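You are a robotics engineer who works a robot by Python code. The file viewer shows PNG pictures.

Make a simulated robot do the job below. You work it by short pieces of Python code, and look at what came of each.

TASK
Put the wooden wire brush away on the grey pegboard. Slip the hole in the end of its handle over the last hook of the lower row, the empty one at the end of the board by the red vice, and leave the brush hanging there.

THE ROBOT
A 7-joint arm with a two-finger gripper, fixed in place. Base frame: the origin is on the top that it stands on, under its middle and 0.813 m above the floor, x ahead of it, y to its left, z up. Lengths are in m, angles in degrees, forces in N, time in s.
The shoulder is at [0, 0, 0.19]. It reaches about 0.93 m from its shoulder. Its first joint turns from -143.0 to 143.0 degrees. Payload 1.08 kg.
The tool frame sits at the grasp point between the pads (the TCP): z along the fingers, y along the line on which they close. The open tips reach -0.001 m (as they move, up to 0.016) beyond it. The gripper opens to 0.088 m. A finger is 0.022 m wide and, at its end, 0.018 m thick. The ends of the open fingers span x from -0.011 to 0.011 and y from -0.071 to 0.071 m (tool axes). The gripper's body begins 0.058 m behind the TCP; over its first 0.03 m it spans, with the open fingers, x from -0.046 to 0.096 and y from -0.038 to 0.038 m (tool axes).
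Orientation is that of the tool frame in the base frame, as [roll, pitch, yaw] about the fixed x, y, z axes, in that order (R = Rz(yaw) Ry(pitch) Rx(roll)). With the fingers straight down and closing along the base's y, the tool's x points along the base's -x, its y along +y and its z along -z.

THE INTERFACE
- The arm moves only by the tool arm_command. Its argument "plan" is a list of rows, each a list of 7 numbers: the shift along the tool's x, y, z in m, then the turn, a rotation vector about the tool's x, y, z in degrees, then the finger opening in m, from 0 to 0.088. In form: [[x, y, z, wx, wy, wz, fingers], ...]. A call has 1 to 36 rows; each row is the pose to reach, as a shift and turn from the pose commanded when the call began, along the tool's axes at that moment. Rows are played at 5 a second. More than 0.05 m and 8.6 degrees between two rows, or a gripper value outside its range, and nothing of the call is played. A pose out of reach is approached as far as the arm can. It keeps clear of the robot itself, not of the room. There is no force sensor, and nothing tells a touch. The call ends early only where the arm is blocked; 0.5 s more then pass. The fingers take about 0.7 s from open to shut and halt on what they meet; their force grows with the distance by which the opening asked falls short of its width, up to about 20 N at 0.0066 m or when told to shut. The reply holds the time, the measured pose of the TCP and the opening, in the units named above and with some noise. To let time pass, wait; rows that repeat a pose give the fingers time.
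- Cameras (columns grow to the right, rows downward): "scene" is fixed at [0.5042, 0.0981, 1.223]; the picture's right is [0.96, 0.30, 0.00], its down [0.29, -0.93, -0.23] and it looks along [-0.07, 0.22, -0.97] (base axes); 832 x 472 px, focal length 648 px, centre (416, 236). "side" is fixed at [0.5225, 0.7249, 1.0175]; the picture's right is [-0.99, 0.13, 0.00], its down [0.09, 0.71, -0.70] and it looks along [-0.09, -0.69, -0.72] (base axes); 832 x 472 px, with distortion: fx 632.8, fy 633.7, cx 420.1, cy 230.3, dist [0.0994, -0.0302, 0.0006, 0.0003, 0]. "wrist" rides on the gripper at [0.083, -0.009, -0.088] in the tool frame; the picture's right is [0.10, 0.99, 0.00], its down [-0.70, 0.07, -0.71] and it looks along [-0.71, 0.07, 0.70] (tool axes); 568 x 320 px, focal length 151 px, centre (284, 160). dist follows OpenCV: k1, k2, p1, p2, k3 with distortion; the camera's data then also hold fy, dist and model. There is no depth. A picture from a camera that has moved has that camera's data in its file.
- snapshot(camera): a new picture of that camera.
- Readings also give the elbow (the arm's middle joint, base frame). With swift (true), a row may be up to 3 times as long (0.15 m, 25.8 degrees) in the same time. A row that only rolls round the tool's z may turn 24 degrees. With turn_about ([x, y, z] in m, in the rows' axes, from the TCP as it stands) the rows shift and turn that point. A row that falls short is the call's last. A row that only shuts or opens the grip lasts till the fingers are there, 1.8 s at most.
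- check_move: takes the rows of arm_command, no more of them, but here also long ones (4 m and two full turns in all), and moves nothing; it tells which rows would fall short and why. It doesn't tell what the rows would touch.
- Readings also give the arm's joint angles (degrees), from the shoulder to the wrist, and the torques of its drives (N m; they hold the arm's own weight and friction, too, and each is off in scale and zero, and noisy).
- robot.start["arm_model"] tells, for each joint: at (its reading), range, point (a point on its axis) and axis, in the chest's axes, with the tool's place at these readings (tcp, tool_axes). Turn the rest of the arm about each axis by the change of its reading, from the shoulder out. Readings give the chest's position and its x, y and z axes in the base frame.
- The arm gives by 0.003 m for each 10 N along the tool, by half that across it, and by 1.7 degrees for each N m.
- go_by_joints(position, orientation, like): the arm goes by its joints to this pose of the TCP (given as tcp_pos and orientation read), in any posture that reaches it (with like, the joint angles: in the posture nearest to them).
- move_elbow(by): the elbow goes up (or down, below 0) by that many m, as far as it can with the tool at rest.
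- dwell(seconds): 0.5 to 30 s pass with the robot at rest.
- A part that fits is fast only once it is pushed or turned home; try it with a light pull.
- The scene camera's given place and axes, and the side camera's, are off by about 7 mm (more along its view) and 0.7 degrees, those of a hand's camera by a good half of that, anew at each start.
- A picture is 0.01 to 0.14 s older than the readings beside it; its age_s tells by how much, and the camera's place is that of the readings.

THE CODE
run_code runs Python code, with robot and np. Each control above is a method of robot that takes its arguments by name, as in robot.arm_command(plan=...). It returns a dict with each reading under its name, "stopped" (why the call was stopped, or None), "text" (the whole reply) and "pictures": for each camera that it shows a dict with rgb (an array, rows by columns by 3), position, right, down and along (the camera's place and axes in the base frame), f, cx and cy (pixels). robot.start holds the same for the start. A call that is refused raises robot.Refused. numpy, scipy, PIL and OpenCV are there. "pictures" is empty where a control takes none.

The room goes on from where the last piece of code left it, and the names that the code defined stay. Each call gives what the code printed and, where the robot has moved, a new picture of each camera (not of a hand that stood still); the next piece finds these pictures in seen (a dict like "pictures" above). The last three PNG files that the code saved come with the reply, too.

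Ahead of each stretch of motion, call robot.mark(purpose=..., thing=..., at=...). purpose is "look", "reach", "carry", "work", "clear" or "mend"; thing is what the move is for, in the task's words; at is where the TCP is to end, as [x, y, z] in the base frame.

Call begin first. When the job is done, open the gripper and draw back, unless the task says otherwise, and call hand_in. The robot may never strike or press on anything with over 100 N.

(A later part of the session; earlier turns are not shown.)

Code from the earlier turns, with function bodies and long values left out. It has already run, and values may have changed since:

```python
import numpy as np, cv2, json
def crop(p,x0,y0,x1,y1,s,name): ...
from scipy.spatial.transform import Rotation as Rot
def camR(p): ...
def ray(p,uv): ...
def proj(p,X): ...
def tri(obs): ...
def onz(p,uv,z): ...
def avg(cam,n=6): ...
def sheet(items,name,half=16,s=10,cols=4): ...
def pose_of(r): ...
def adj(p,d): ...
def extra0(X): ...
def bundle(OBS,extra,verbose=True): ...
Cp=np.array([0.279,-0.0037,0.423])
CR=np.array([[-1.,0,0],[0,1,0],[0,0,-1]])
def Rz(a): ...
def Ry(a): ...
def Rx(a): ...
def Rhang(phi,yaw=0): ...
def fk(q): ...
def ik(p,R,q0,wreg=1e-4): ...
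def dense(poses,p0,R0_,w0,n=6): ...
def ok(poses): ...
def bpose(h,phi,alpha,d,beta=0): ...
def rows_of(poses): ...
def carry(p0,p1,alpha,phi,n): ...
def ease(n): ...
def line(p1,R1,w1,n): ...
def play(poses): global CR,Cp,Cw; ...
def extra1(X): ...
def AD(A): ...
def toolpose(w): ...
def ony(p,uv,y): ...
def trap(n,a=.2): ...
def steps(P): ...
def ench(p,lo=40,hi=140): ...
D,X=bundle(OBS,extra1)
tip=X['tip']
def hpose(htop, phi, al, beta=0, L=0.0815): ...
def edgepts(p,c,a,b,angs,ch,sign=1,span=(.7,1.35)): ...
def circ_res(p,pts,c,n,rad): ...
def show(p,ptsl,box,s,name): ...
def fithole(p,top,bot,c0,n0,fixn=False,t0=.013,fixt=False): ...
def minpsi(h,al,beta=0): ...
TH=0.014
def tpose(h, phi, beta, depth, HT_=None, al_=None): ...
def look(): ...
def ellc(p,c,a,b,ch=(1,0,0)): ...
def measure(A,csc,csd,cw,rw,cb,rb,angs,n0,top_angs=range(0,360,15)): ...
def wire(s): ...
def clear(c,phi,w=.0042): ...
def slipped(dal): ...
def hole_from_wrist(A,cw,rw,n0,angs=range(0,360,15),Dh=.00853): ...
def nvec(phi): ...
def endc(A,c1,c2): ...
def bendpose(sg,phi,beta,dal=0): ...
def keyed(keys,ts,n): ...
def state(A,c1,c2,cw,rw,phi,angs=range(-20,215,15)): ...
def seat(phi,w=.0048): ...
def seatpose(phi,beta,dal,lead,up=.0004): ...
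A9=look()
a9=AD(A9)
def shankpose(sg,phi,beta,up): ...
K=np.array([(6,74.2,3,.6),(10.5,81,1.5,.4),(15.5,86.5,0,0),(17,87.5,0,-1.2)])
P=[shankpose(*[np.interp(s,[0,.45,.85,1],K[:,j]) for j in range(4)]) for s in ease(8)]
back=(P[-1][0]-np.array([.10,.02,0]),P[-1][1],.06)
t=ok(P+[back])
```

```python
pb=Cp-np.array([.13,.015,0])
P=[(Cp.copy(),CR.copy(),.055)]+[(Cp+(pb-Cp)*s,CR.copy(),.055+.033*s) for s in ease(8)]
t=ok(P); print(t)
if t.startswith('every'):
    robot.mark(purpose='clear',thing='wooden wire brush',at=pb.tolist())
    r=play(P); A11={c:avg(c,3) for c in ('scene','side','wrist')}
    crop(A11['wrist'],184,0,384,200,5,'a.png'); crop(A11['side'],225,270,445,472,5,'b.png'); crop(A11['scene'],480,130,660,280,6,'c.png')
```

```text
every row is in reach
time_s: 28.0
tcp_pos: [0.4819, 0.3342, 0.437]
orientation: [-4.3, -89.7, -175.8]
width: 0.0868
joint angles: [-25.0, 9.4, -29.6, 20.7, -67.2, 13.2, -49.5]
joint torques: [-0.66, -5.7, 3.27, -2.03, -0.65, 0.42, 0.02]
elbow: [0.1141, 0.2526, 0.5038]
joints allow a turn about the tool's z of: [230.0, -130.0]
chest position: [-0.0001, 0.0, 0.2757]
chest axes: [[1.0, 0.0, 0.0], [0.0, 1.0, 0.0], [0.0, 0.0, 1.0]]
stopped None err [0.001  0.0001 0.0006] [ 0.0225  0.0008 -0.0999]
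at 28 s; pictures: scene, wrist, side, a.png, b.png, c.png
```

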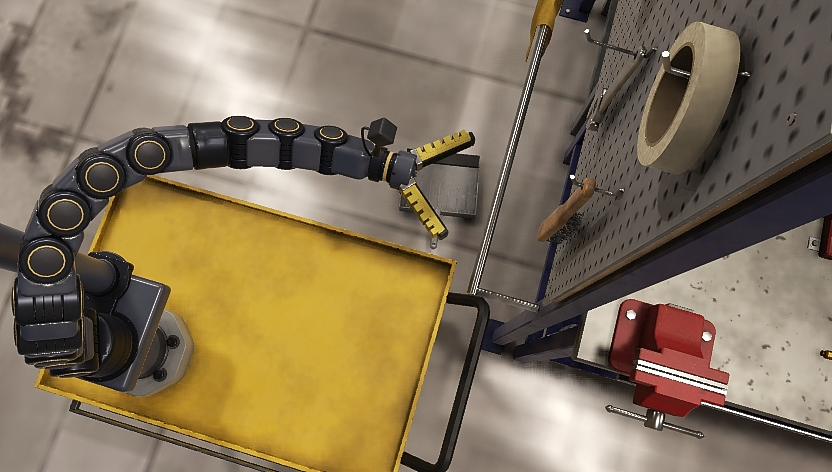

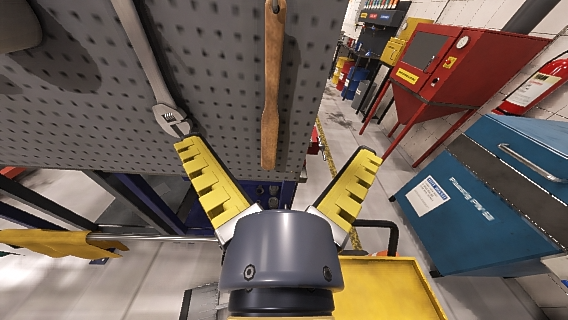

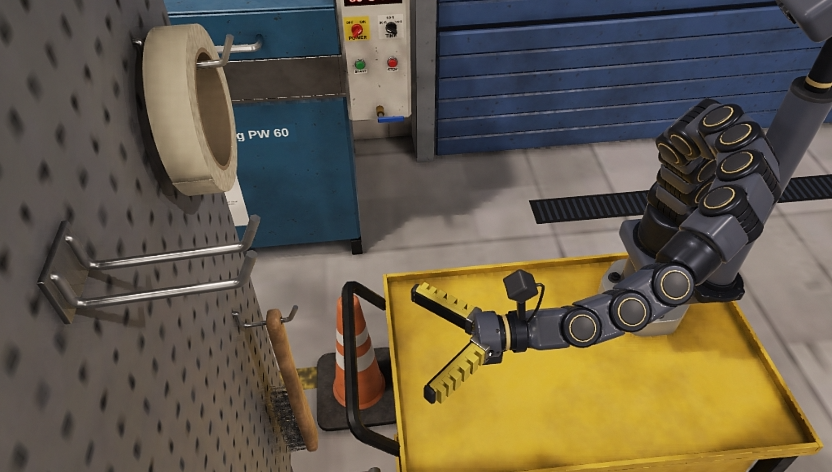

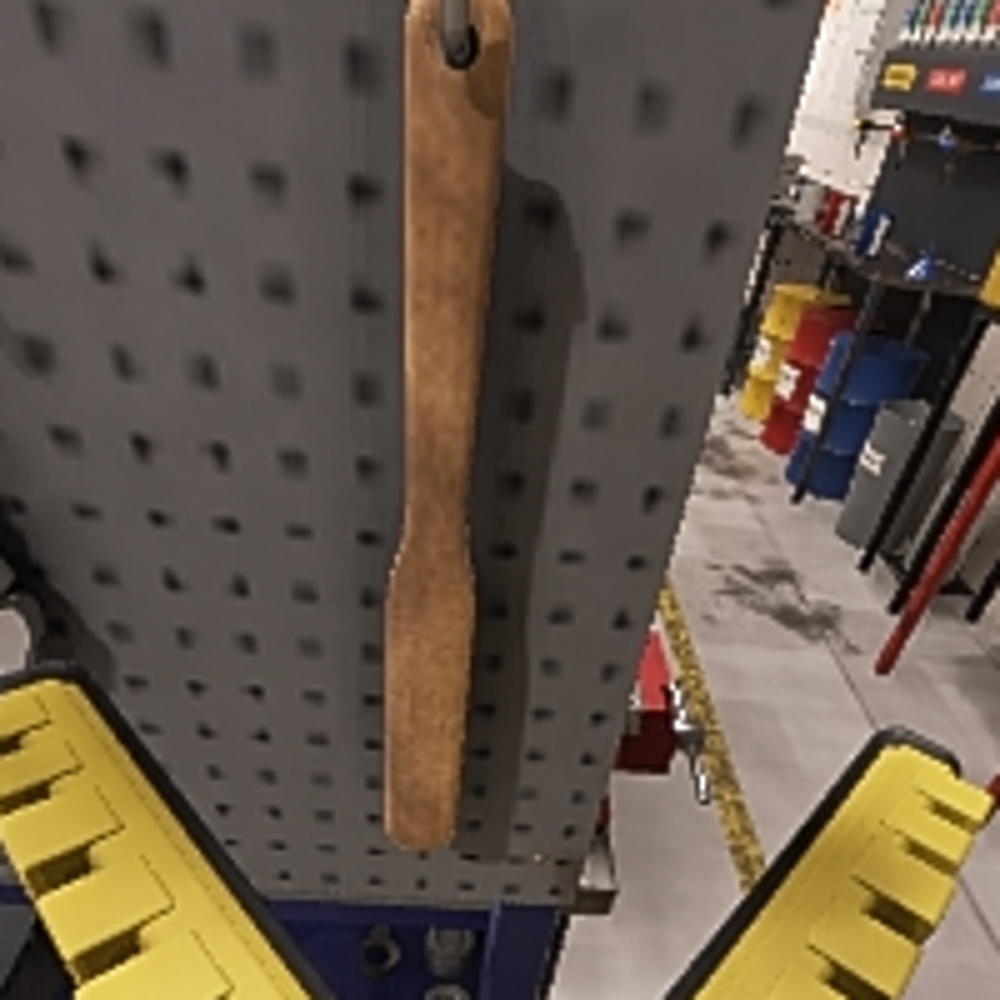

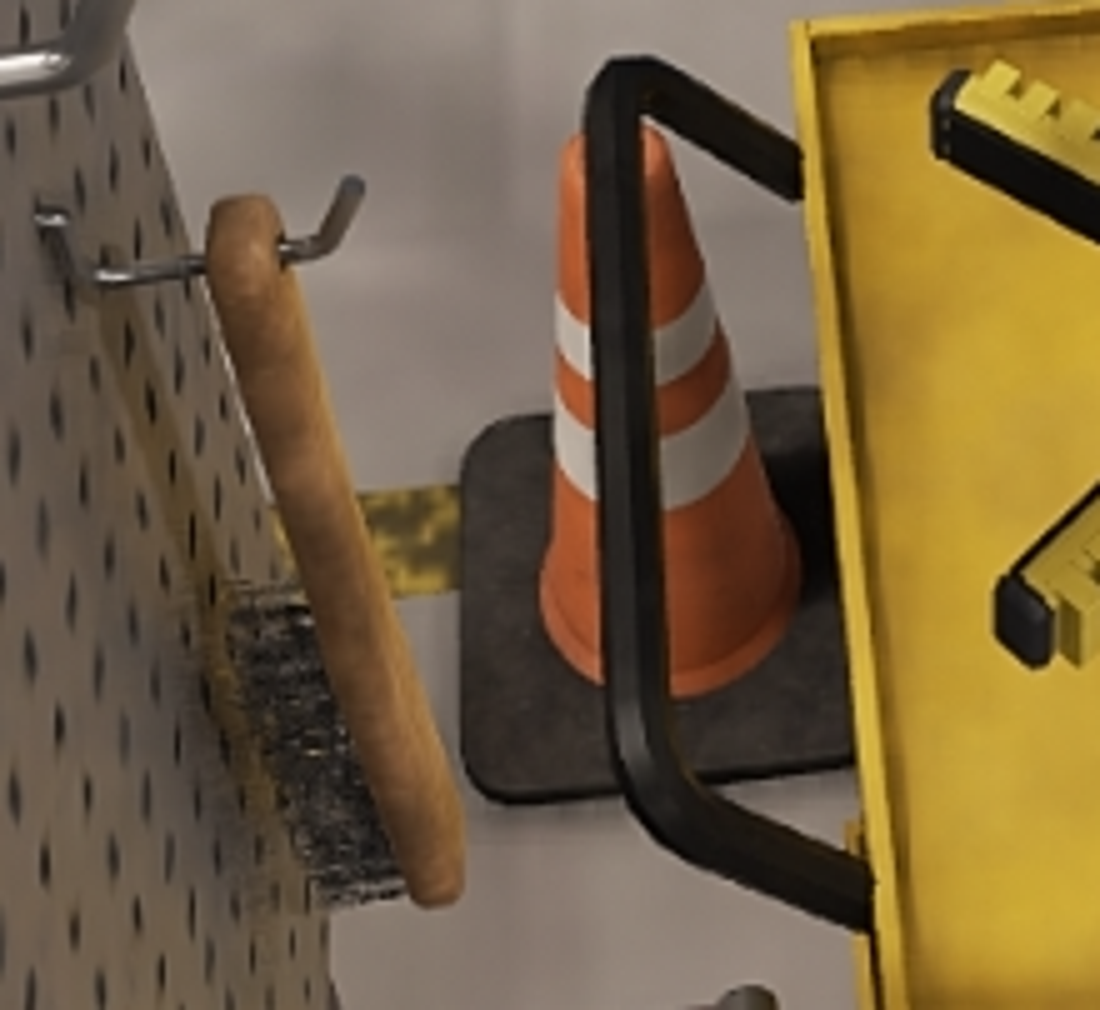

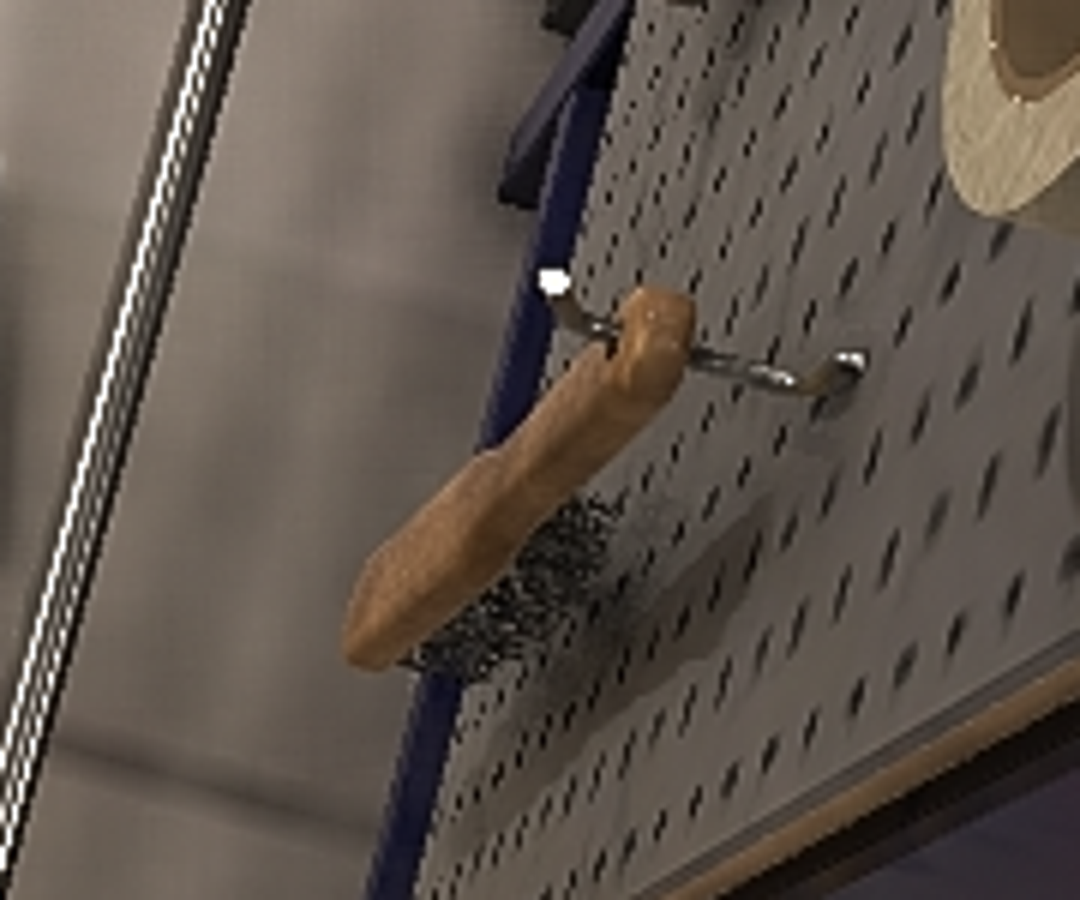

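Request:
hand_in()

```text
Handed in.
```

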